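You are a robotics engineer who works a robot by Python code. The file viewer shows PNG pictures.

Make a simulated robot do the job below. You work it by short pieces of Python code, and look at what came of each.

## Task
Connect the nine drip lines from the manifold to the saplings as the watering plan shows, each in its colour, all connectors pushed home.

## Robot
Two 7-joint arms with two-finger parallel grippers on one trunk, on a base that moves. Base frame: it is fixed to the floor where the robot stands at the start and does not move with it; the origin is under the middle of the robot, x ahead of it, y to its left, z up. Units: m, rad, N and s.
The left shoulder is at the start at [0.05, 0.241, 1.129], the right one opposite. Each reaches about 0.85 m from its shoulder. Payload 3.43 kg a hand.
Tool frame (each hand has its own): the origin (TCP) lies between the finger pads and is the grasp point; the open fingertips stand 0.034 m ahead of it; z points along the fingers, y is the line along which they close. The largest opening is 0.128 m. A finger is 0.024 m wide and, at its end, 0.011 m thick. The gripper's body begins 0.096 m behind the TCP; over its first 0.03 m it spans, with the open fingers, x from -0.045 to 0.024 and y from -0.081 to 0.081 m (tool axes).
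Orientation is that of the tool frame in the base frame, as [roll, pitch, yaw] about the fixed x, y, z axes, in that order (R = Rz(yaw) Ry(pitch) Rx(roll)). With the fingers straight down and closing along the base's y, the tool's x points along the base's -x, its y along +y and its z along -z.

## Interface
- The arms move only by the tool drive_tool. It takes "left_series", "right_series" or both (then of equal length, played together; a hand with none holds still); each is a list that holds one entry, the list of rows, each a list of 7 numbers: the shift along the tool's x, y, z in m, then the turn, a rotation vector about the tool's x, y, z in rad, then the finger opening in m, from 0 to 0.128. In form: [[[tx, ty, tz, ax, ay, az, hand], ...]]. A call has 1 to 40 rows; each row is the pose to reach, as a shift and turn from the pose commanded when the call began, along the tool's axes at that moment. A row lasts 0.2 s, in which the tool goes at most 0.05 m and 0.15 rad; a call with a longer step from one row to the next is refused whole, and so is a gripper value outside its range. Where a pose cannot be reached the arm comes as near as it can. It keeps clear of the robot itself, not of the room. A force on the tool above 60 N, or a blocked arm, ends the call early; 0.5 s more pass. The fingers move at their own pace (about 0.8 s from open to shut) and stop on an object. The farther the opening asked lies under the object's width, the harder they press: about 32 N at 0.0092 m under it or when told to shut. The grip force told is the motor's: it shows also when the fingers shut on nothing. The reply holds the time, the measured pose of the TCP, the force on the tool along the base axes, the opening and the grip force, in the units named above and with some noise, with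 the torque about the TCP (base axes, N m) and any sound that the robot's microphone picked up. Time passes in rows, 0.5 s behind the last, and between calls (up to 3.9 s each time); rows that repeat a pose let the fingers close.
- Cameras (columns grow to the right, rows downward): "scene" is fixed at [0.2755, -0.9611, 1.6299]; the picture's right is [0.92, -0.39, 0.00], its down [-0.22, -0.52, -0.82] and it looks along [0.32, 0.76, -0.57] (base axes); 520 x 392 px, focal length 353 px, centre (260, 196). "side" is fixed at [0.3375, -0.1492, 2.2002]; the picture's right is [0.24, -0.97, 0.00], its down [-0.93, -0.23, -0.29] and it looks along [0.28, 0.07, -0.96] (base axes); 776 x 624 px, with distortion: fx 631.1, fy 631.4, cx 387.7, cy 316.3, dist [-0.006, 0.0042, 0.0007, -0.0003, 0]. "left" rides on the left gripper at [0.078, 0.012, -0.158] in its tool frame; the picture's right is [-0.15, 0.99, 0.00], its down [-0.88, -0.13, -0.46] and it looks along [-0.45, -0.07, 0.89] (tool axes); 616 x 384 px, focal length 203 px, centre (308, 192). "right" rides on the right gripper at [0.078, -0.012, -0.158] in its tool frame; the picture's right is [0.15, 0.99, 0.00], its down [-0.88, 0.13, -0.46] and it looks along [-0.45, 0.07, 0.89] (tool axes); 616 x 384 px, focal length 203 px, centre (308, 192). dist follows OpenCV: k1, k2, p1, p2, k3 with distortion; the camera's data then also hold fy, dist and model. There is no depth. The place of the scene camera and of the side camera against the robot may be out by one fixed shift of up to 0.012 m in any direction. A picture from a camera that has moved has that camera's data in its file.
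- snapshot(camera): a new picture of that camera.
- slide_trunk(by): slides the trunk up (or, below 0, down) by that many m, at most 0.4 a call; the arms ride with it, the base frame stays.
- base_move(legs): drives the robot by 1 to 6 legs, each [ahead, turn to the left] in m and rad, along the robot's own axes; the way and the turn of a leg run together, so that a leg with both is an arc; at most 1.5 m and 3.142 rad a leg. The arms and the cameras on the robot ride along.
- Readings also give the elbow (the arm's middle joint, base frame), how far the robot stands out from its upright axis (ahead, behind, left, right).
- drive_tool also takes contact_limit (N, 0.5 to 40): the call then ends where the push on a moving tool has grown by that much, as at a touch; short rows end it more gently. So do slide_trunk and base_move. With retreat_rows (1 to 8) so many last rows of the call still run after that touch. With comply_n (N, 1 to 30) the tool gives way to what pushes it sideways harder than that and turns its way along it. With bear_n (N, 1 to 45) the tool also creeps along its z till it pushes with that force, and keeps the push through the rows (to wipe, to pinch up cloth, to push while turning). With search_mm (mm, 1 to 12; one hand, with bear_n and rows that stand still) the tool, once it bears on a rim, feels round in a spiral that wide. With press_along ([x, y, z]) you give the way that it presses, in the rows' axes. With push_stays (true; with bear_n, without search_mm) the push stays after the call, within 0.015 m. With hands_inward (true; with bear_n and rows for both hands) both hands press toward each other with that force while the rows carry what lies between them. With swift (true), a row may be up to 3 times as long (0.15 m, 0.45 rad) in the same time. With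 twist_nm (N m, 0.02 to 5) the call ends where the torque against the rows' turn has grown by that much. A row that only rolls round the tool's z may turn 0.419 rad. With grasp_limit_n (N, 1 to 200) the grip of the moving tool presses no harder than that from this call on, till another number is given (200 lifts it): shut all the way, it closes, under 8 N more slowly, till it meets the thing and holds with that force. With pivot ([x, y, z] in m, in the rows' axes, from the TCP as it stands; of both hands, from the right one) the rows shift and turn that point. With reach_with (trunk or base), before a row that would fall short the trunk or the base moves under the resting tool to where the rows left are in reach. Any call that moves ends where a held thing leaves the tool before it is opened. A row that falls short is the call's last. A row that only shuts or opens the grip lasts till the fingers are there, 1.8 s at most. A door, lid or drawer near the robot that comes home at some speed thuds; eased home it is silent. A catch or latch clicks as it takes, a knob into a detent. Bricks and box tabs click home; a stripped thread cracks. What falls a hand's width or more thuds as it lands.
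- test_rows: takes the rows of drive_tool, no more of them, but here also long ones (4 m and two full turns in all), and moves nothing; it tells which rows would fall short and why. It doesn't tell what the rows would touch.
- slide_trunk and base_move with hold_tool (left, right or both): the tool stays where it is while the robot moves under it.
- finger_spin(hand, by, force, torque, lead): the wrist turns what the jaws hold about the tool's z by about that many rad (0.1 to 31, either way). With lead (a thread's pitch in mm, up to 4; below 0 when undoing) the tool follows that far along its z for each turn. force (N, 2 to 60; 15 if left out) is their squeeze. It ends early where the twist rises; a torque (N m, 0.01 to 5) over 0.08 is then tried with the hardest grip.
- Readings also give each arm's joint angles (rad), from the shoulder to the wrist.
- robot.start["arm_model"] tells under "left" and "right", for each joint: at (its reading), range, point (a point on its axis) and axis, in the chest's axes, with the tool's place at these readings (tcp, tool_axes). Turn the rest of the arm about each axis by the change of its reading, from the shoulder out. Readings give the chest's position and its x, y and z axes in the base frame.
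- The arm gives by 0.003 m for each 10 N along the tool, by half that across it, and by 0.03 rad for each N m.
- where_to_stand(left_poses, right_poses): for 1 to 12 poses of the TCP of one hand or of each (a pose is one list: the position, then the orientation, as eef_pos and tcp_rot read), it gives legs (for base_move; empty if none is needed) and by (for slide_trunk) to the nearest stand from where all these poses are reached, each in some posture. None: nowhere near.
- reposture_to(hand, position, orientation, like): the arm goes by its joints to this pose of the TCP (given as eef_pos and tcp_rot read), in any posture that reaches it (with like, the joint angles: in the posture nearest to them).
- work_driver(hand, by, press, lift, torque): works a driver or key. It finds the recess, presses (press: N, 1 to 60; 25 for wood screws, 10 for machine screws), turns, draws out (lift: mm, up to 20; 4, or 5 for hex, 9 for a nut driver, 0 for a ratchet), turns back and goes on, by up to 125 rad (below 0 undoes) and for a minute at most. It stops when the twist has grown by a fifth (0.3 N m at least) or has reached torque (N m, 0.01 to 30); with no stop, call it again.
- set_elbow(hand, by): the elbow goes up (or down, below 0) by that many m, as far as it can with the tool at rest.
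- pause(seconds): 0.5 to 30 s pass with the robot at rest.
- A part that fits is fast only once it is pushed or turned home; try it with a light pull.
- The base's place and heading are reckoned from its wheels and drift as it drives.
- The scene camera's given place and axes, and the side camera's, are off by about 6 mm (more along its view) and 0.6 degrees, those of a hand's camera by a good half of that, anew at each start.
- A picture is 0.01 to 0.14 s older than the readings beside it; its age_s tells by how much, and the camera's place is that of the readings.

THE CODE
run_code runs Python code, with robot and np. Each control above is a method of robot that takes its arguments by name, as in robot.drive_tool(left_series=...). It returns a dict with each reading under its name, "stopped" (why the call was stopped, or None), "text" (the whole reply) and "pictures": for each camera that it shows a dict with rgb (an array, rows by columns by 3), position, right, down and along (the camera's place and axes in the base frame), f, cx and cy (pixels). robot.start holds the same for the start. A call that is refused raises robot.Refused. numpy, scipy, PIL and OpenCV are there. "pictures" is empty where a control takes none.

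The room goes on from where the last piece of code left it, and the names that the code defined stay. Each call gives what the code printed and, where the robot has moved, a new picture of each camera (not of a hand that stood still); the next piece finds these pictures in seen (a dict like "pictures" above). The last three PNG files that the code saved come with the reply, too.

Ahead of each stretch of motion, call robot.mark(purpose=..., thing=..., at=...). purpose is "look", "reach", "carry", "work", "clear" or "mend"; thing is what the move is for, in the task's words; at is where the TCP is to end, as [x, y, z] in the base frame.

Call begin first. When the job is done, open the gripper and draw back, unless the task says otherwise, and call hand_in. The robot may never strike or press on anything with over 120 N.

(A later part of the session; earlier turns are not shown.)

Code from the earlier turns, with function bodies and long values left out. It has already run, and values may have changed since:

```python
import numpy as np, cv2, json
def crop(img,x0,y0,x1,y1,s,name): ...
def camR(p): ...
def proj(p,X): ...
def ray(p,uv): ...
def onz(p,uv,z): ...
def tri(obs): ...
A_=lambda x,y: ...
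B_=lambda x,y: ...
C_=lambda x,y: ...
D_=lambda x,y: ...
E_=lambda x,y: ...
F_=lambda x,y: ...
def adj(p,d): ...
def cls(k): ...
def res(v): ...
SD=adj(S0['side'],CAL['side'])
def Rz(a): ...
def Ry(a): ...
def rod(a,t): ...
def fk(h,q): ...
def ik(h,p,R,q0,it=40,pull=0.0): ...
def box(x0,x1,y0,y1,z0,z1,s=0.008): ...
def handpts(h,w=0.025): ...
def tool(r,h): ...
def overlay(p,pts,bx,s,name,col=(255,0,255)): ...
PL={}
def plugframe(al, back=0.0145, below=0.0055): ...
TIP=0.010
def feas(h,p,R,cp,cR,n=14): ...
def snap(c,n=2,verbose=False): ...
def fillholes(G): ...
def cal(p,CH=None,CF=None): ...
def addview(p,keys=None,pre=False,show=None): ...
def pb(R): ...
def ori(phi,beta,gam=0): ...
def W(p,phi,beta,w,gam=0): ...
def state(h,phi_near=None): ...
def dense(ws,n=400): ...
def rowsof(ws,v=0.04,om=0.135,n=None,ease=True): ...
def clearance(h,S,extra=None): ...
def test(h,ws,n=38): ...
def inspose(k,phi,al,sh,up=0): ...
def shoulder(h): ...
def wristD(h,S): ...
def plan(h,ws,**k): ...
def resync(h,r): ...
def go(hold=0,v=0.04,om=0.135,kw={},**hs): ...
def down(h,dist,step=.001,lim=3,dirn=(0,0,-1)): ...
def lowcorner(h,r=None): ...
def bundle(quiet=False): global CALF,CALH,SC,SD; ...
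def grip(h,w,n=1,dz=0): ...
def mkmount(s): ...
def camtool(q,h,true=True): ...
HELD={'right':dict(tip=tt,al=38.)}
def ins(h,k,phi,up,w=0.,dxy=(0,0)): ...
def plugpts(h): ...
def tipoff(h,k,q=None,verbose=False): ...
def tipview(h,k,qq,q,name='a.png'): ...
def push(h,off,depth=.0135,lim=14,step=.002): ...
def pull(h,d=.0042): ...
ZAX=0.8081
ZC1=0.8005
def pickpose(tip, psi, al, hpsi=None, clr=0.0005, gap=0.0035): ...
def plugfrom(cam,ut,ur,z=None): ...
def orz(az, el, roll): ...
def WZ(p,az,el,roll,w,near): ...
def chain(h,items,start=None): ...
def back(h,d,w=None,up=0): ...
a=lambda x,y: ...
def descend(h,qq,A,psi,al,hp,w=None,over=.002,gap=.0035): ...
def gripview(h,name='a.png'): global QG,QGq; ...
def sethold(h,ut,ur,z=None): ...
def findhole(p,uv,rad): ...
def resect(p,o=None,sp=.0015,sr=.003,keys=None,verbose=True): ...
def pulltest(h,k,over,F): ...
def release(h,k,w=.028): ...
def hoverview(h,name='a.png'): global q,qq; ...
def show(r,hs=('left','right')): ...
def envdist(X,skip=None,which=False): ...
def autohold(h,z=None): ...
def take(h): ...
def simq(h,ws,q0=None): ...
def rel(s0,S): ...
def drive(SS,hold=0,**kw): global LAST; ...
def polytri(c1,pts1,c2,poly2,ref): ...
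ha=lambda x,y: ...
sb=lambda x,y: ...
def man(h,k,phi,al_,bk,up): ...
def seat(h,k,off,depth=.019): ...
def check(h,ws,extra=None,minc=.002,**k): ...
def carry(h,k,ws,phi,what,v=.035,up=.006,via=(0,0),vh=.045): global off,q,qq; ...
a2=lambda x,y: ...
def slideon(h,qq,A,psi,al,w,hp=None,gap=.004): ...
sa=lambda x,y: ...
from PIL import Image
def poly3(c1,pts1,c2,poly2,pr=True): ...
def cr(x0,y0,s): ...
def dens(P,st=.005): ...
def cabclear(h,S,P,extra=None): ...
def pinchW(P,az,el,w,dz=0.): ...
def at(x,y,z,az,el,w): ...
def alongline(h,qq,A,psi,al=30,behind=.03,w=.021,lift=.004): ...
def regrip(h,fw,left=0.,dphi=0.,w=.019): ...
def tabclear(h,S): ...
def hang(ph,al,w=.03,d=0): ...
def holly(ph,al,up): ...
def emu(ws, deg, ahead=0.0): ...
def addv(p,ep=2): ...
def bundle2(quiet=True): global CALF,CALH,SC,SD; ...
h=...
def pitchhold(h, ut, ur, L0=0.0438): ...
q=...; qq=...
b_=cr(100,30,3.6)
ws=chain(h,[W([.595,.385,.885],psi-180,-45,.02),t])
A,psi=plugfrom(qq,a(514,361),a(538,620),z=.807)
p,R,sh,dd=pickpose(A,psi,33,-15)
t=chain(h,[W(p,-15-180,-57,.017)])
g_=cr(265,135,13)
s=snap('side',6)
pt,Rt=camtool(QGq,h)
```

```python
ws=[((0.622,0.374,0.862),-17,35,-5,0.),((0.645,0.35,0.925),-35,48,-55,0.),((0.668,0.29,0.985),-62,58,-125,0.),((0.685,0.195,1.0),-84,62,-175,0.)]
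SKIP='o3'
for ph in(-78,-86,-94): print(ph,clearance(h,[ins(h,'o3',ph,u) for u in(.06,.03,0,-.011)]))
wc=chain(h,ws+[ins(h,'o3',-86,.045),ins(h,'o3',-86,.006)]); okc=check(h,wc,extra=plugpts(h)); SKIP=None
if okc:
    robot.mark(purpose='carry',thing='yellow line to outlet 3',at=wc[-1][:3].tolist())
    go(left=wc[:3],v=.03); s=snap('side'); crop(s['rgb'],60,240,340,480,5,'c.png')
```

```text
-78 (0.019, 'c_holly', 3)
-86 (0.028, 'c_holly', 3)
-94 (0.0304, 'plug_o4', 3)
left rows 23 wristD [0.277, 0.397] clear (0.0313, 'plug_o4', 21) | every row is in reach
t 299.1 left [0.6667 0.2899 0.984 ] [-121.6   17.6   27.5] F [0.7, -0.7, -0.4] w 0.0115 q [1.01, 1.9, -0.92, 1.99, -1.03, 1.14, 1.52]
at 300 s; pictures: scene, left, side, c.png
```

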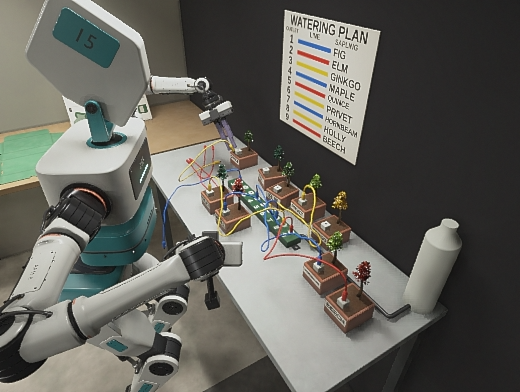

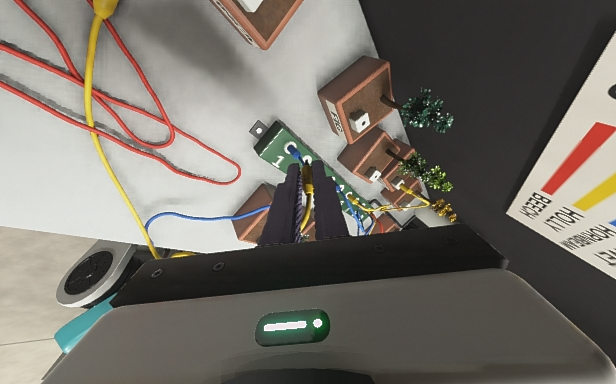

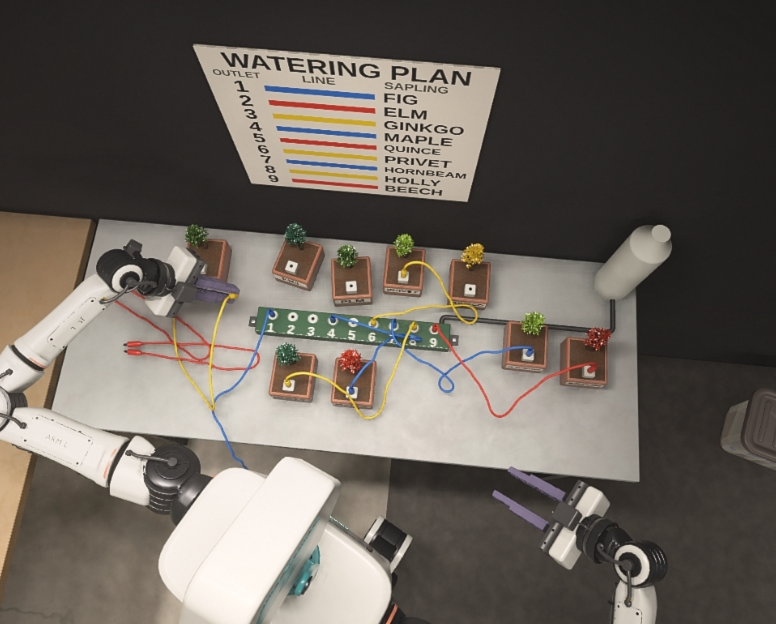

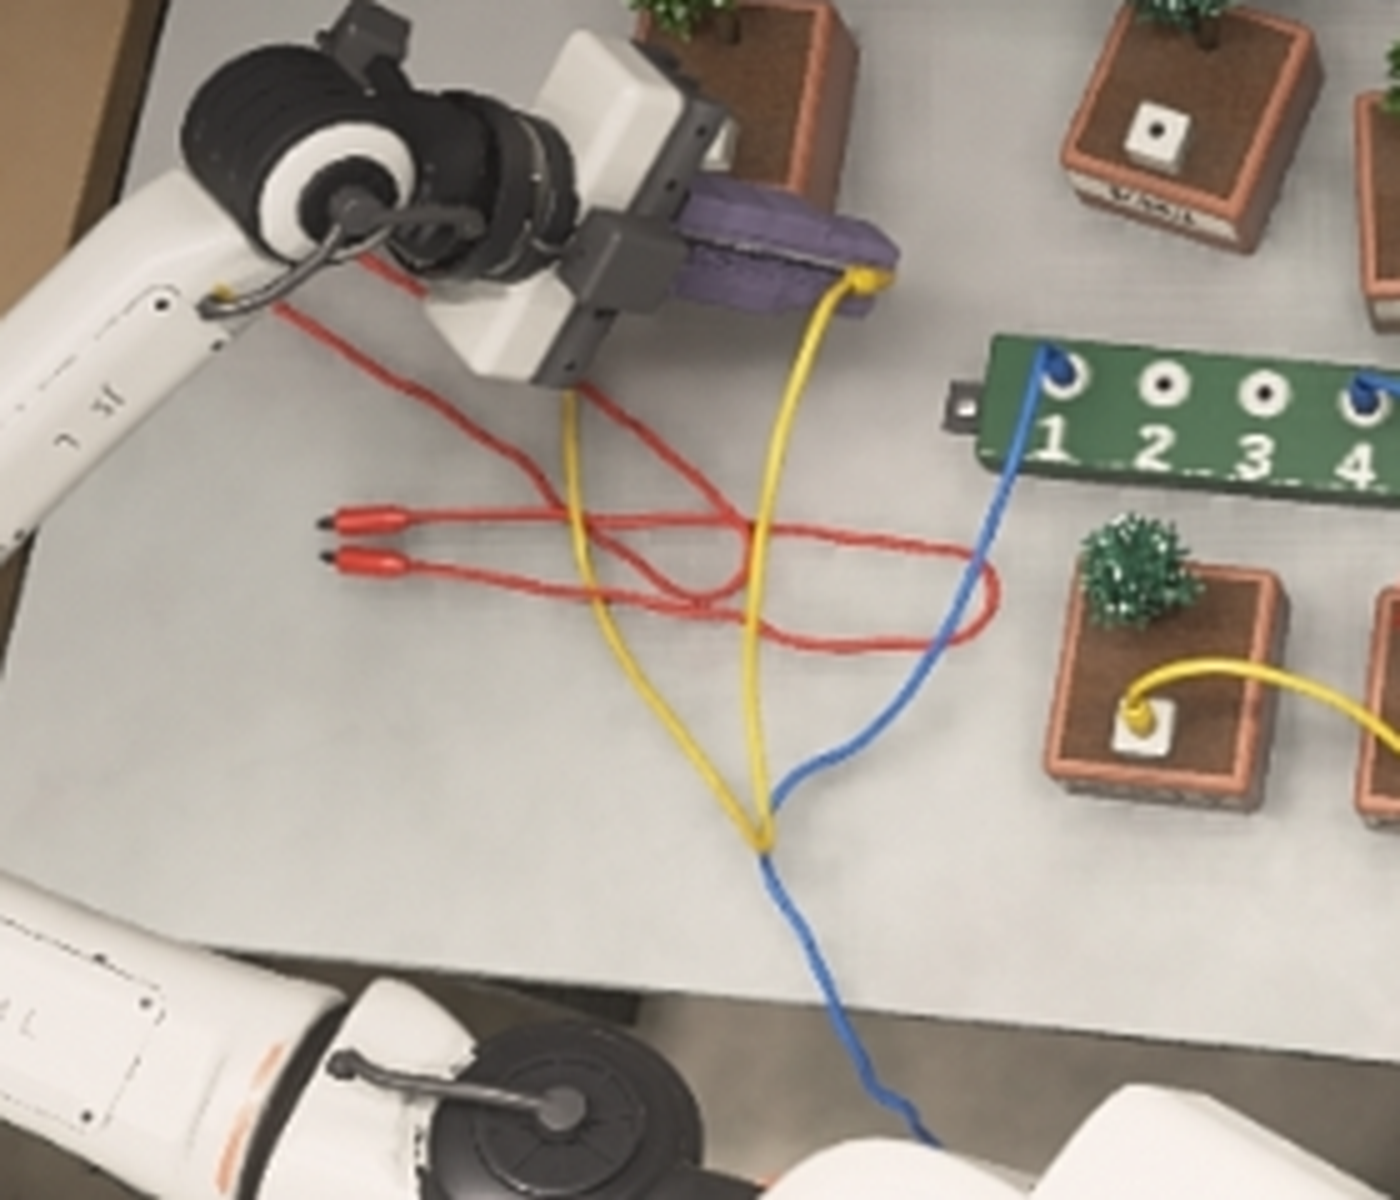

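```python
q=snap(h,3); qq,_,o=resect(q,verbose=False); crop(q['rgb'],0,0,260,280,4.5,'b.png'); s2=snap('scene',4); crop(s2['rgb'],150,100,270,220,10,'d.png'); print(qq['position'])
```

```text
[0.6745 0.4211 1.1007]
at 302 s; pictures: b.png, d.png
```

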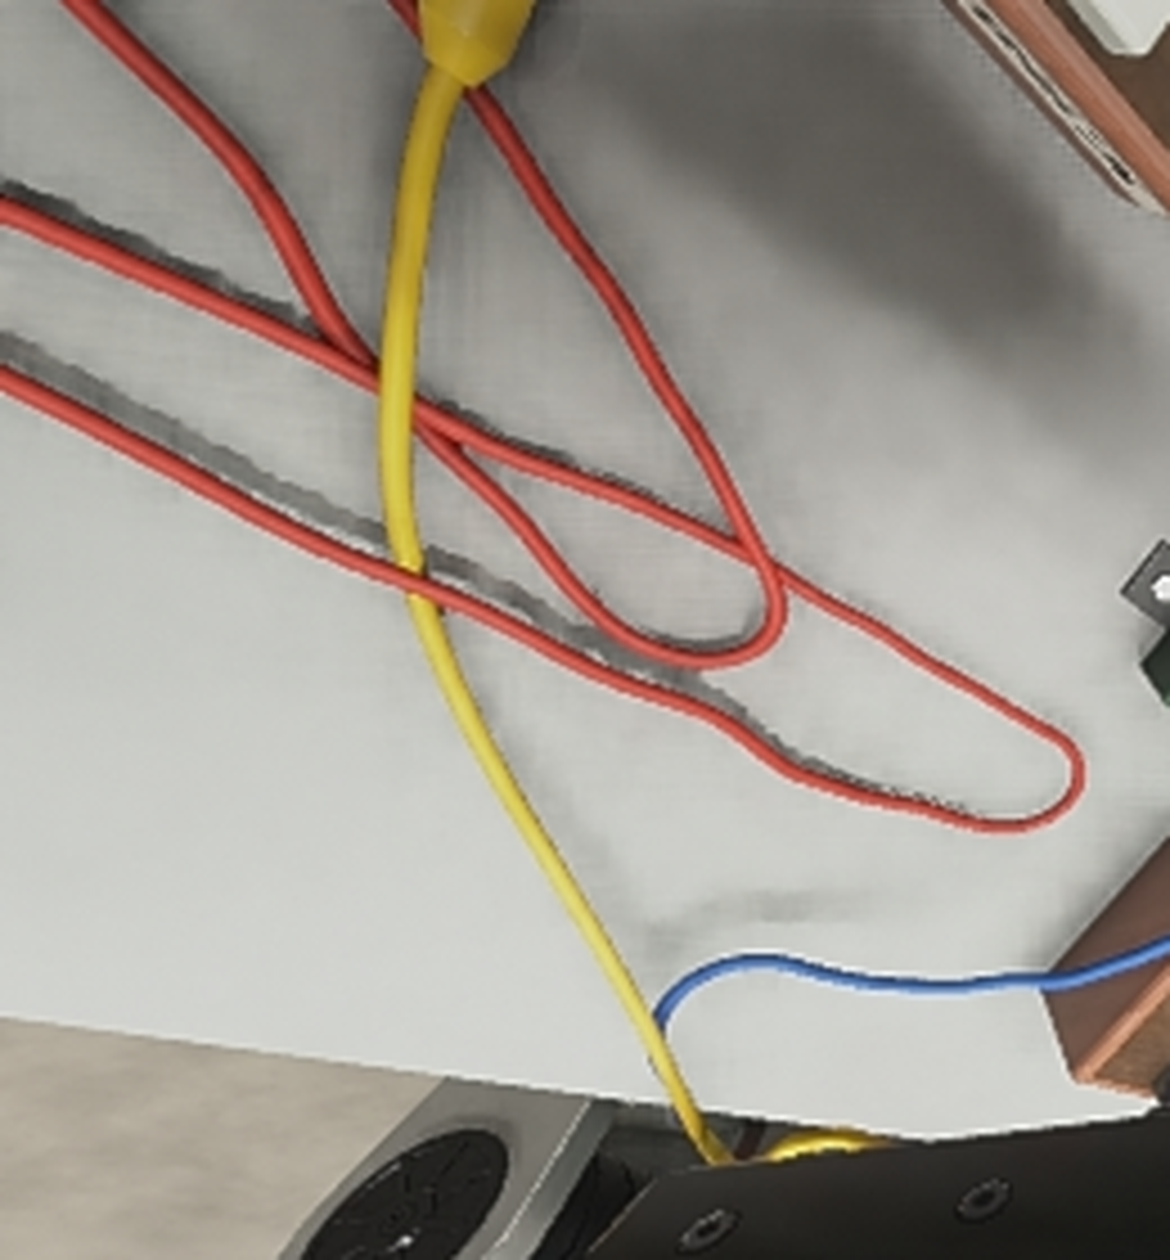

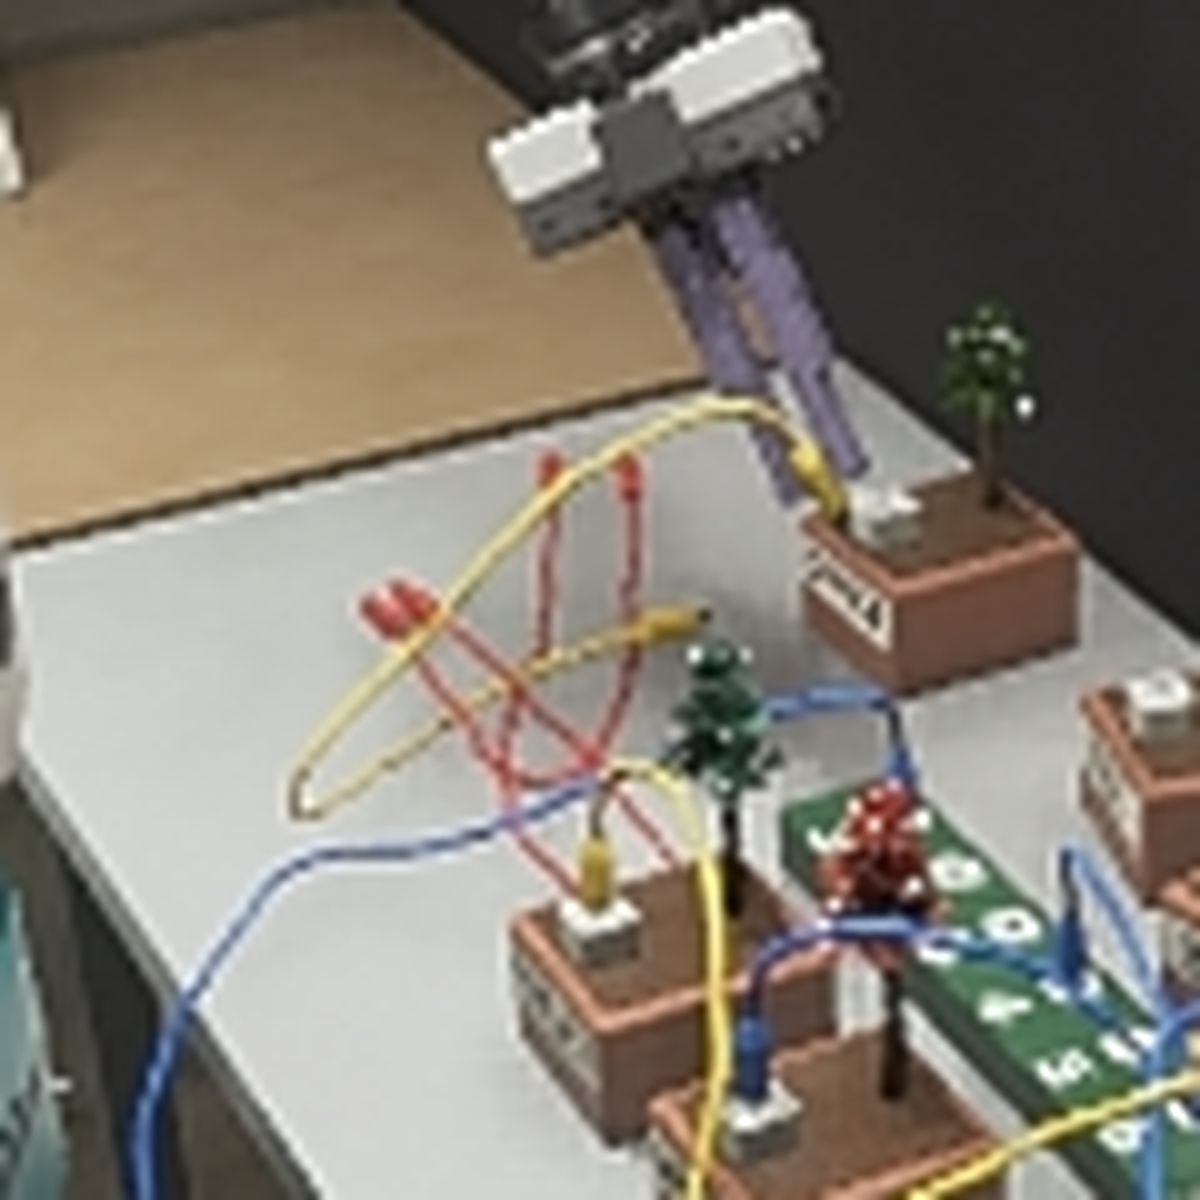

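```python
SKIP='o3'; print(carry(h,'o3',ws[3:],-88,'yellow line',v=.03)); SKIP=None
s=snap('side'); crop(s['rgb'],60,240,340,480,5,'c.png')
```

```text
left rows 11 wristD [0.37, 0.399] clear (0.0304, 'c_holly', 9) | every row is in reach
left rows 10 wristD [0.37, 0.398] clear (0.0312, 'plug_o4', 8) | every row is in reach
t 304.3 left [0.6903 0.1385 0.8854] [-88.   28.2   0.7] F [-0.7, 1.2, 0.1] w 0.0115 q [0.8, 1.25, -0.73, 1.88, -1.46, 1.34, 2.46]
tip - hole [-2.6 -2.8  7. ] holes seen ['o2', 'o3', 'fig', 'elm'] lean [-88.2  28.3   0.6]
True
at 304 s; pictures: scene, left, side, a.png, c.png
```

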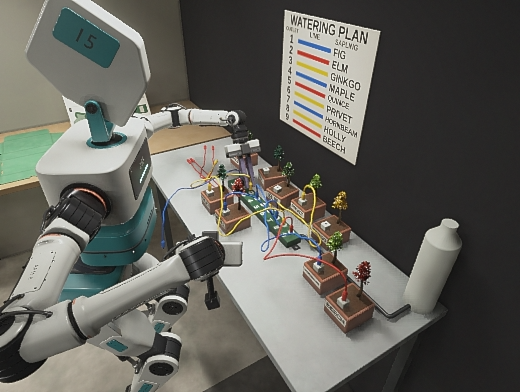

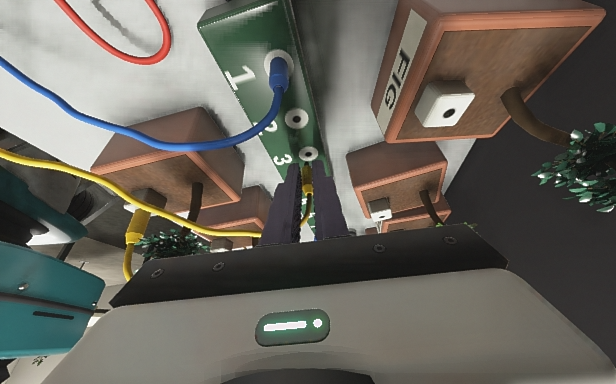

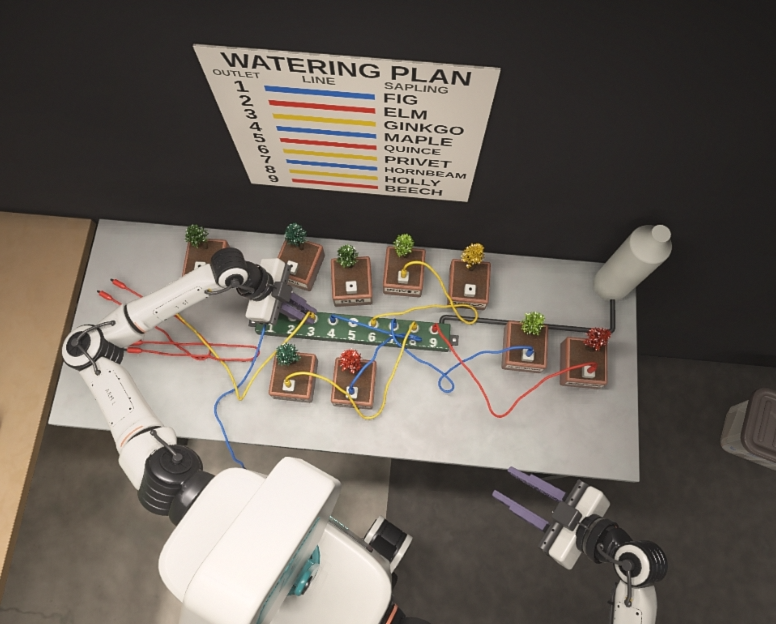

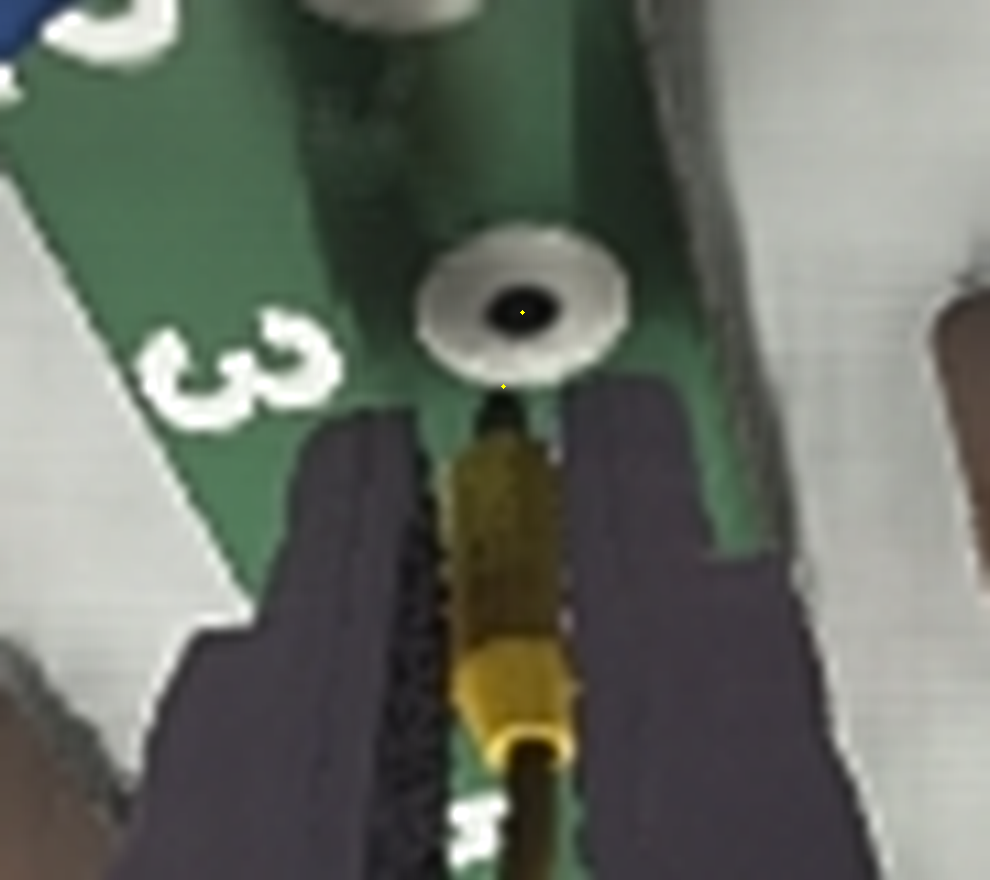

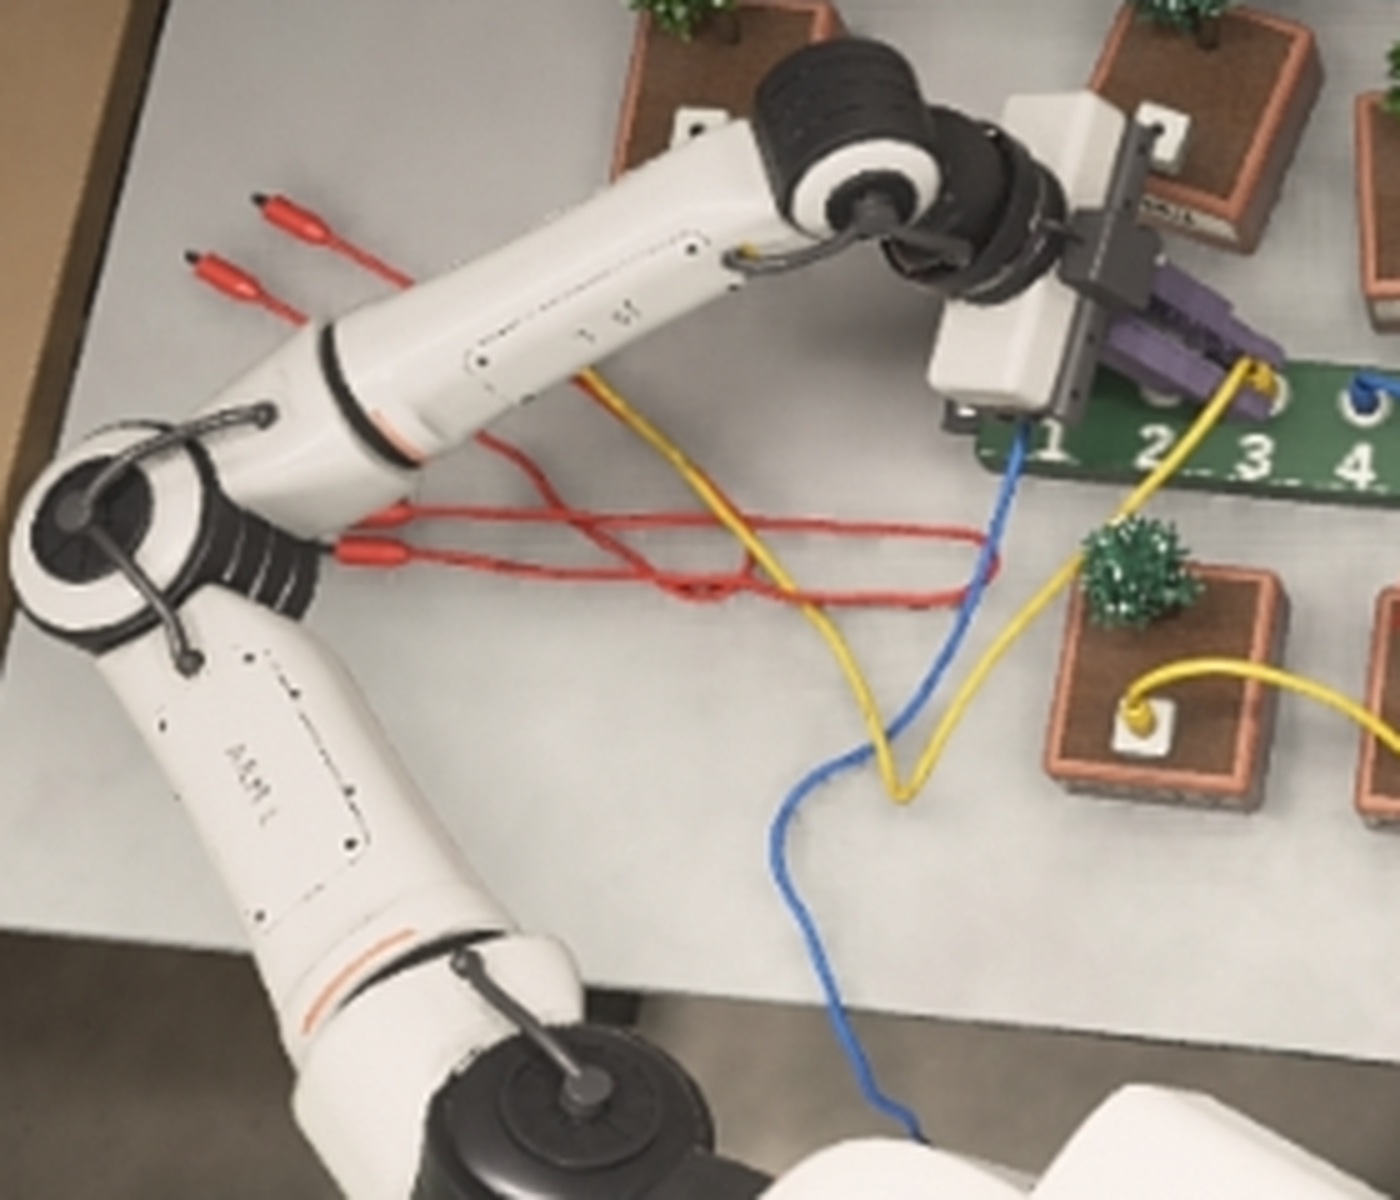

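```python
addv(q); bundle2(); off,qq,q=tipoff(h,'o3',verbose=True)
SKIP='o3'; ok=seat(h,'o3',off); SKIP=None; print(ok)
```

```text
left {'o2': (1.3, 0.8), 'o3': (1.0, 0.6), 'fig': (2.1, 1.2), 'elm': (0.8, 0.5)}
cost 42.4 n 438 change mm {'o1': [0.2, -0.1, 0.1], 'o2': [0.2, -0.1, 0.1], 'o3': [0.2, -0.1, 0.1], 'o4': [0.1, -0.1, 0.1], 'o5': [0.1, -0.1, 0.1], 'o6': [0.1, -0.1, 0.1], 'o7': [0.1, -0.1, 0.1], 'o8': [0.1, -0.1, 0.1], 'o9': [0.1, -0.1, 0.1], 'quince': [0.3, -0.2, 0.1], 'fig': [0.2, -0.1, 0.1], 'elm': [0.1, -0.1, 0.1], 'privet': [0.1, -0.1, 0.1], 'ginkgo': [0.0, -0.1, 0.1], 'hornbeam': [0.0, 0.0, 0.1], 'beech': [-0.1, 0.0, 0.1], 'holly': [0.2, -0.1, 0.1], 'maple': [0.1, -0.1, 0.1]}
pre [[ 1.676   0.6802 -0.3955]
 [ 0.0055 -0.2913 -1.7942]] mount [ 0.8351  0.8766 -0.3479 -3.8741  2.6673  1.7696] [-1.393   2.6615  5.5467 -1.3393  2.0269  1.7393]
left before {'o3': (0.7, 0.3), 'fig': (1.5, 0.5), 'elm': (0.6, 0.3)} 
 d [-0.0007  0.0001 -0.0005 -0.0003  0.0005  0.0003] rms after 0.03
tip - hole [-2.4 -3.   7.1] holes seen ['o3', 'fig', 'elm'] lean [-88.2  28.3   0.6]
t 307.1 left [0.6934 0.1423 0.8669] [-88.3  28.9   0.7] F [-1.9, -0.8, 12.6] w 0.0115 q [0.77, 1.26, -0.76, 1.86, -1.45, 1.27, 2.41]
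   {'heard': 'snap'}
tip - hole [  0.9   0.8 -11.4] holes seen ['o2', 'fig'] lean [-88.4  28.9   0.7]
t 308.0 left [0.6934 0.142  0.8671] [-88.   28.4   0.7] F [2.08, -4.16, -3.18] w 0.0115 q [0.78, 1.26, -0.77, 1.86, -1.46, 1.28, 2.42]
tip - hole [  1.4   0.3 -12. ] holes seen ['fig'] lean [-88.2  28.5   0.7]
heard snap holds True
True
at 308 s; pictures: scene, left, side
```

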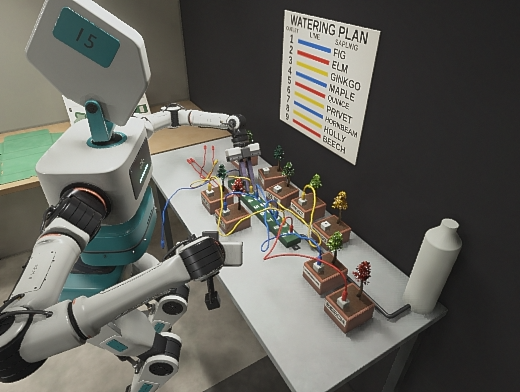

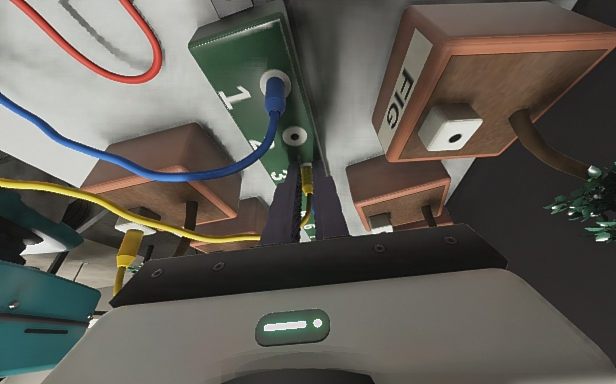

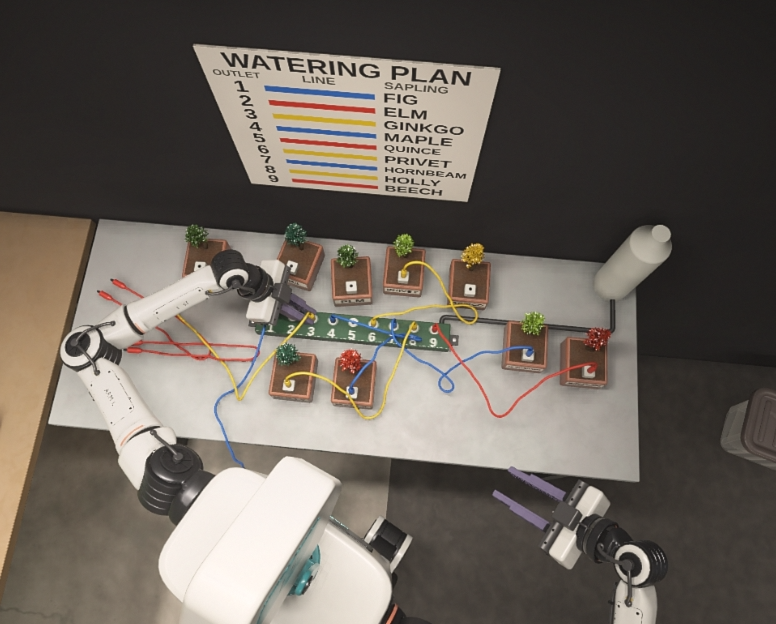

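```python
for nm,tip,psi in(('Rb2',[.527,.527,.808],95),('Ra1',PL['Ra1'][0],78),('Ra2',PL['Ra2'][0],77)):
  for hp,al in((psi,30),(psi-12,30),(psi-12,36),(psi-18,25)):
    p,R,sh,dd=pickpose(tip,psi,al,hp); x=W(p,hp-180,al-90,.02); x0=x.copy(); x0[2]+=.04
    ws=chain(h,[back(h,.04),W([.67,.22,1.0],-90,22,.02),W([.61,.36,1.0],hp-180,-15,.02),x0,x])
    t=robot.test_rows(left_series=[rel(state(h),ws)])['text']; Q=simq(h,ws); print(nm,hp,al,wristD(h,[x])[0],clearance(h,[x]),np.round(Q[-1],2),t[:160])
```

```text
Rb2 95 30 0.311 (0.0669, 'c_holly', 0) [ 1.87  1.48 -2.57  2.19 -2.3   2.01  2.85  0.  ] left hand would fall short: row 3, 4, 5 (row 3: joint 1, 3, 6 at its end (1 is at the shoulder); short by 0.021 m and 0.087 rad; another posture of the arm reac
Rb2 83 30 0.273 (0.072, 'c_holly', 0) [ 0.24  1.6  -1.01  2.35 -2.55  2.    2.74  0.  ] left hand would fall short: row 3, 4, 5 (row 3: joint 6 at its end (1 is at the shoulder); short by 0.03 m and 0.122 rad; another posture of the arm reaches the
Rb2 83 36 0.264 (0.083, 'c_holly', 0) [ 1.31  1.7  -1.98  2.38 -2.54  1.92  2.62  0.  ] left hand would fall short: row 3, 4, 5 (row 3: joint 6 at its end (1 is at the shoulder); short by 0.03 m and 0.122 rad; another posture of the arm reaches the
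Rb2 77 25 0.268 (0.0625, 'p_holly', 0) [-0.98  1.7   0.04  2.37 -2.62  2.    2.87  0.  ] left hand would fall short: row 4 (row 4: joint 4 at its end (1 is at the shoulder); short by 0.055 m and 0.244 rad; another posture of the arm reaches the last
Ra1 78 30 0.398 (0.0088, 'p_quince', 0) [-0.12  1.6  -0.47  1.85 -2.62  1.62  2.29  0.  ] every row is in reach
Ra1 66 30 0.368 (0.033, 'p_quince', 0) [ 0.58  1.71 -1.28  1.98 -2.76  1.44  2.3   0.  ] every row is in reach
Ra1 66 36 0.369 (0.035, 'p_quince', 0) [ 0.64  1.76 -1.29  1.98 -2.63  1.35  2.21  0.  ] every row is in reach
Ra1 60 25 0.36 (0.0458, 'p_quince', 0) [-0.23  1.82 -0.71  2.01 -2.86  1.39  2.55  0.  ] every row is in reach
Ra2 77 30 0.378 (0.0458, 'p_quince', 0) [ 0.28  1.72 -1.01  1.94 -2.61  1.51  2.4   0.  ] every row is in reach
Ra2 65 30 0.352 (0.0742, 'p_quince', 0) [ 0.65  1.82 -1.46  2.04 -2.82  1.36  2.37  0.  ] every row is in reach
Ra2 65 36 0.353 (0.0753, 'p_quince', 0) [ 0.73  1.87 -1.47  2.04 -2.7   1.25  2.26  0.  ] every row is in reach
Ra2 59 25 0.347 (0.0869, 'p_quince', 0) [-0.63  2.08 -0.67  2.07 -2.86  1.26  2.97  0.  ] every row is in reach
at 308 s; pictures: scene, side
```

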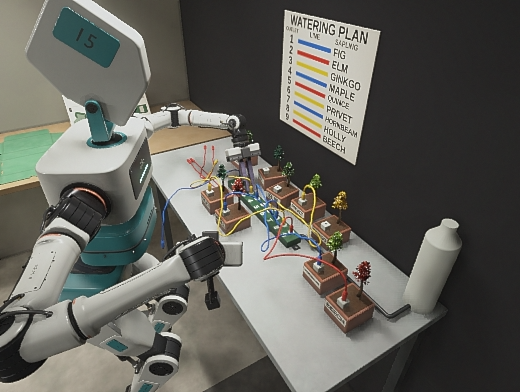

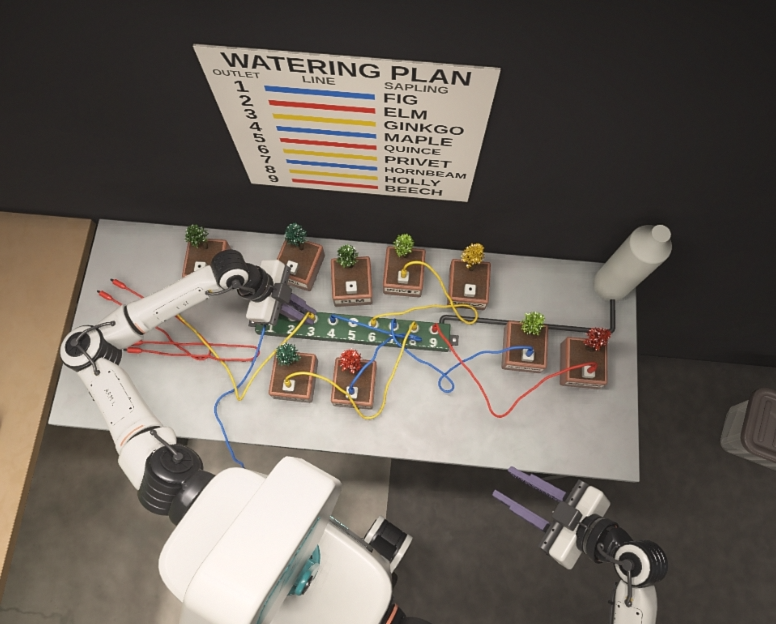

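```python
dz=np.r_[0,0,.09,0,0,0,0]
for nm,tip,psi in(('Rb2',[.527,.527,.808],95),):
  for hp,al in((95,30),(90,30),(85,30),(85,25),(90,35)):
    p,R,sh,dd=pickpose(tip,psi,al,hp); x=W(p,hp-180,al-90,.02); xb=x.copy(); xb[1]-=.036; x0=xb.copy(); x0[2]+=.03
    ws=chain(h,[back(h,.04)]+[w-dz for w in[W([.66,.27,1.03],-90,18,.02),W([.59,.39,.95],hp-180,-18,.02),x0,xb,x]])
    t=robot.test_rows(left_series=[rel(state(h),ws)])['text']; Q=simq(h,ws); print(nm,hp,al,wristD(h,[x-dz])[0],np.round(Q[-1],2),t[:160])
SKIP='o5'
for al in(24,28,32):
    sh,dd=plugframe(al,0.024*np.sin(np.radians(al))+.004,ZAX-ZC1); HELD[h]=dict(tip=sh+dd*TIP,al=al)
    print(al,[(ph,)+clearance(h,[ins(h,'o5',ph,u) for u in(.03,0,-.011)])[:2] for ph in(-60,-70,-82,-95,-105,-115,-125)])
SKIP=None
```

```text
Rb2 95 30 0.368 [ 0.86  1.35 -1.75  1.98 -2.41  1.9   2.93  0.  ] every row is in reach
Rb2 90 30 0.354 [ 0.96  1.36 -1.9   2.04 -2.48  1.88  2.93  0.  ] every row is in reach
Rb2 85 30 0.341 [ 1.01  1.37 -2.    2.09 -2.56  1.86  2.93  0.  ] every row is in reach
Rb2 85 25 0.355 [ 0.93  1.3  -1.96  2.03 -2.57  1.94  2.96  0.  ] left hand would fall short: row 4, 5 (row 4: joint 6, 7 at its end (1 is at the shoulder); short by 0.008 m and 0.052 rad; another posture of the arm reaches th
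Rb2 90 35 0.342 [ 0.5   1.44 -1.36  2.08 -2.52  1.84  2.83  0.  ] every row is in reach
24 [(-60, 0.0036, 'plug_o4'), (-70, 0.006, 'plug_o4'), (-82, 0.0076, 'plug_o4'), (-95, 0.0055, 'plug_o4'), (-105, 0.003, 'plug_o4'), (-115, -0.0019, 'c_elm'), (-125, -0.0098, 'c_elm')]
28 [(-60, 0.0014, 'plug_o4'), (-70, 0.0032, 'plug_o4'), (-82, 0.0051, 'plug_o4'), (-95, 0.0027, 'plug_o4'), (-105, 0.0011, 'plug_o4'), (-115, -0.0024, 'plug_o4'), (-125, -0.0161, 'c_elm')]
32 [(-60, -0.0012, 'plug_o4'), (-70, 0.0006, 'plug_o4'), (-82, 0.0028, 'plug_o4'), (-95, -0.0001, 'plug_o4'), (-105, -0.0015, 'plug_o4'), (-115, -0.0038, 'plug_o4'), (-125, -0.0228, 'c_fig')]
at 308 s; pictures: scene, side
```

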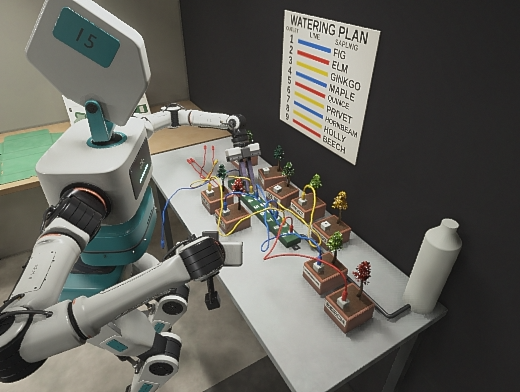

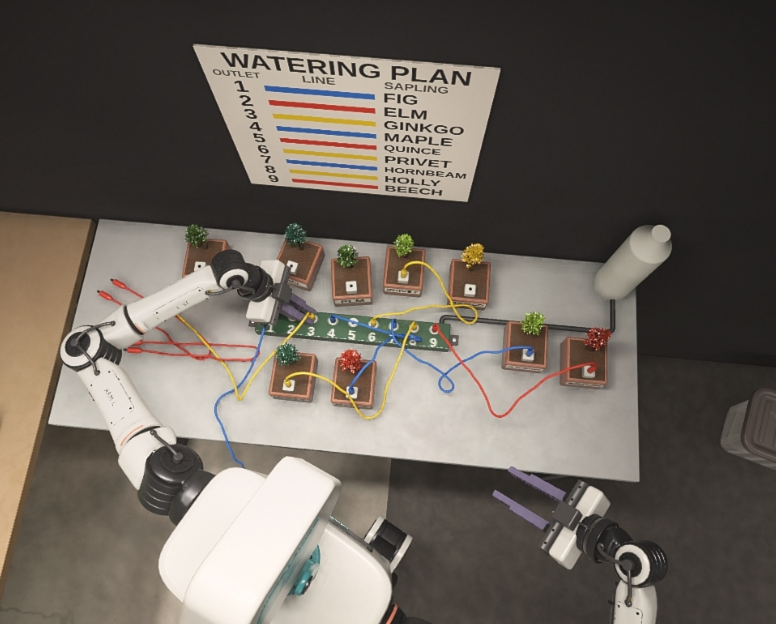

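```python
release(h,'o3',w=.024); go(left=[back(h,.03,w=.024)])
robot.mark(purpose='reach',thing='red line connector',at=[.53,.48,.83])
r=robot.slide_trunk(by=.09); LAST=r; print(r['stopped'],r['chest position'],r['left_eef_pos'],r['right_eef_pos'])
for hh in('left','right'): resync(hh,r)
ws=chain(h,[W([.655,.26,1.02],-90,16,.016),W([.575,.385,.945],-90,-22,.012),W([.535,.43,.875],-90,-50,.01)])
if check(h,ws):
    go(left=ws); hoverview(h); Image.fromarray(q['rgb']).resize((1232,768),Image.LANCZOS).save('b.png'); s=snap('side',3); crop(s['rgb'],60,240,420,480,4,'c.png')
```

```text
released 0.0245 [0.6, 0.3, 1.2] None
t 310.2 left [0.6915 0.157  0.8939] [-87.9  28.3   0.1] F [0.5, 0.1, -0.5] w 0.0245 q [0.81, 1.3, -0.73, 1.87, -1.4, 1.34, 2.41]
None [0.1669, 0.0122, 1.2072] [0.6918, 0.1575, 0.9819] [0.4197, -0.358, 1.1303]
left rows 14 wristD [0.282, 0.392] clear (0.0623, 'c_holly', 12) | every row is in reach
t 315.3 left [0.5358 0.4302 0.875 ] [-90.3 -49.8   0.1] F [0.4, -0.1, 0.0] w 0.0106 q [0.35, 1.44, -1.01, 2.24, -2.41, 1.99, 2.79]
holes ['quince']
at 315 s; pictures: scene, right, left, side, a.png, b.png, c.png
```

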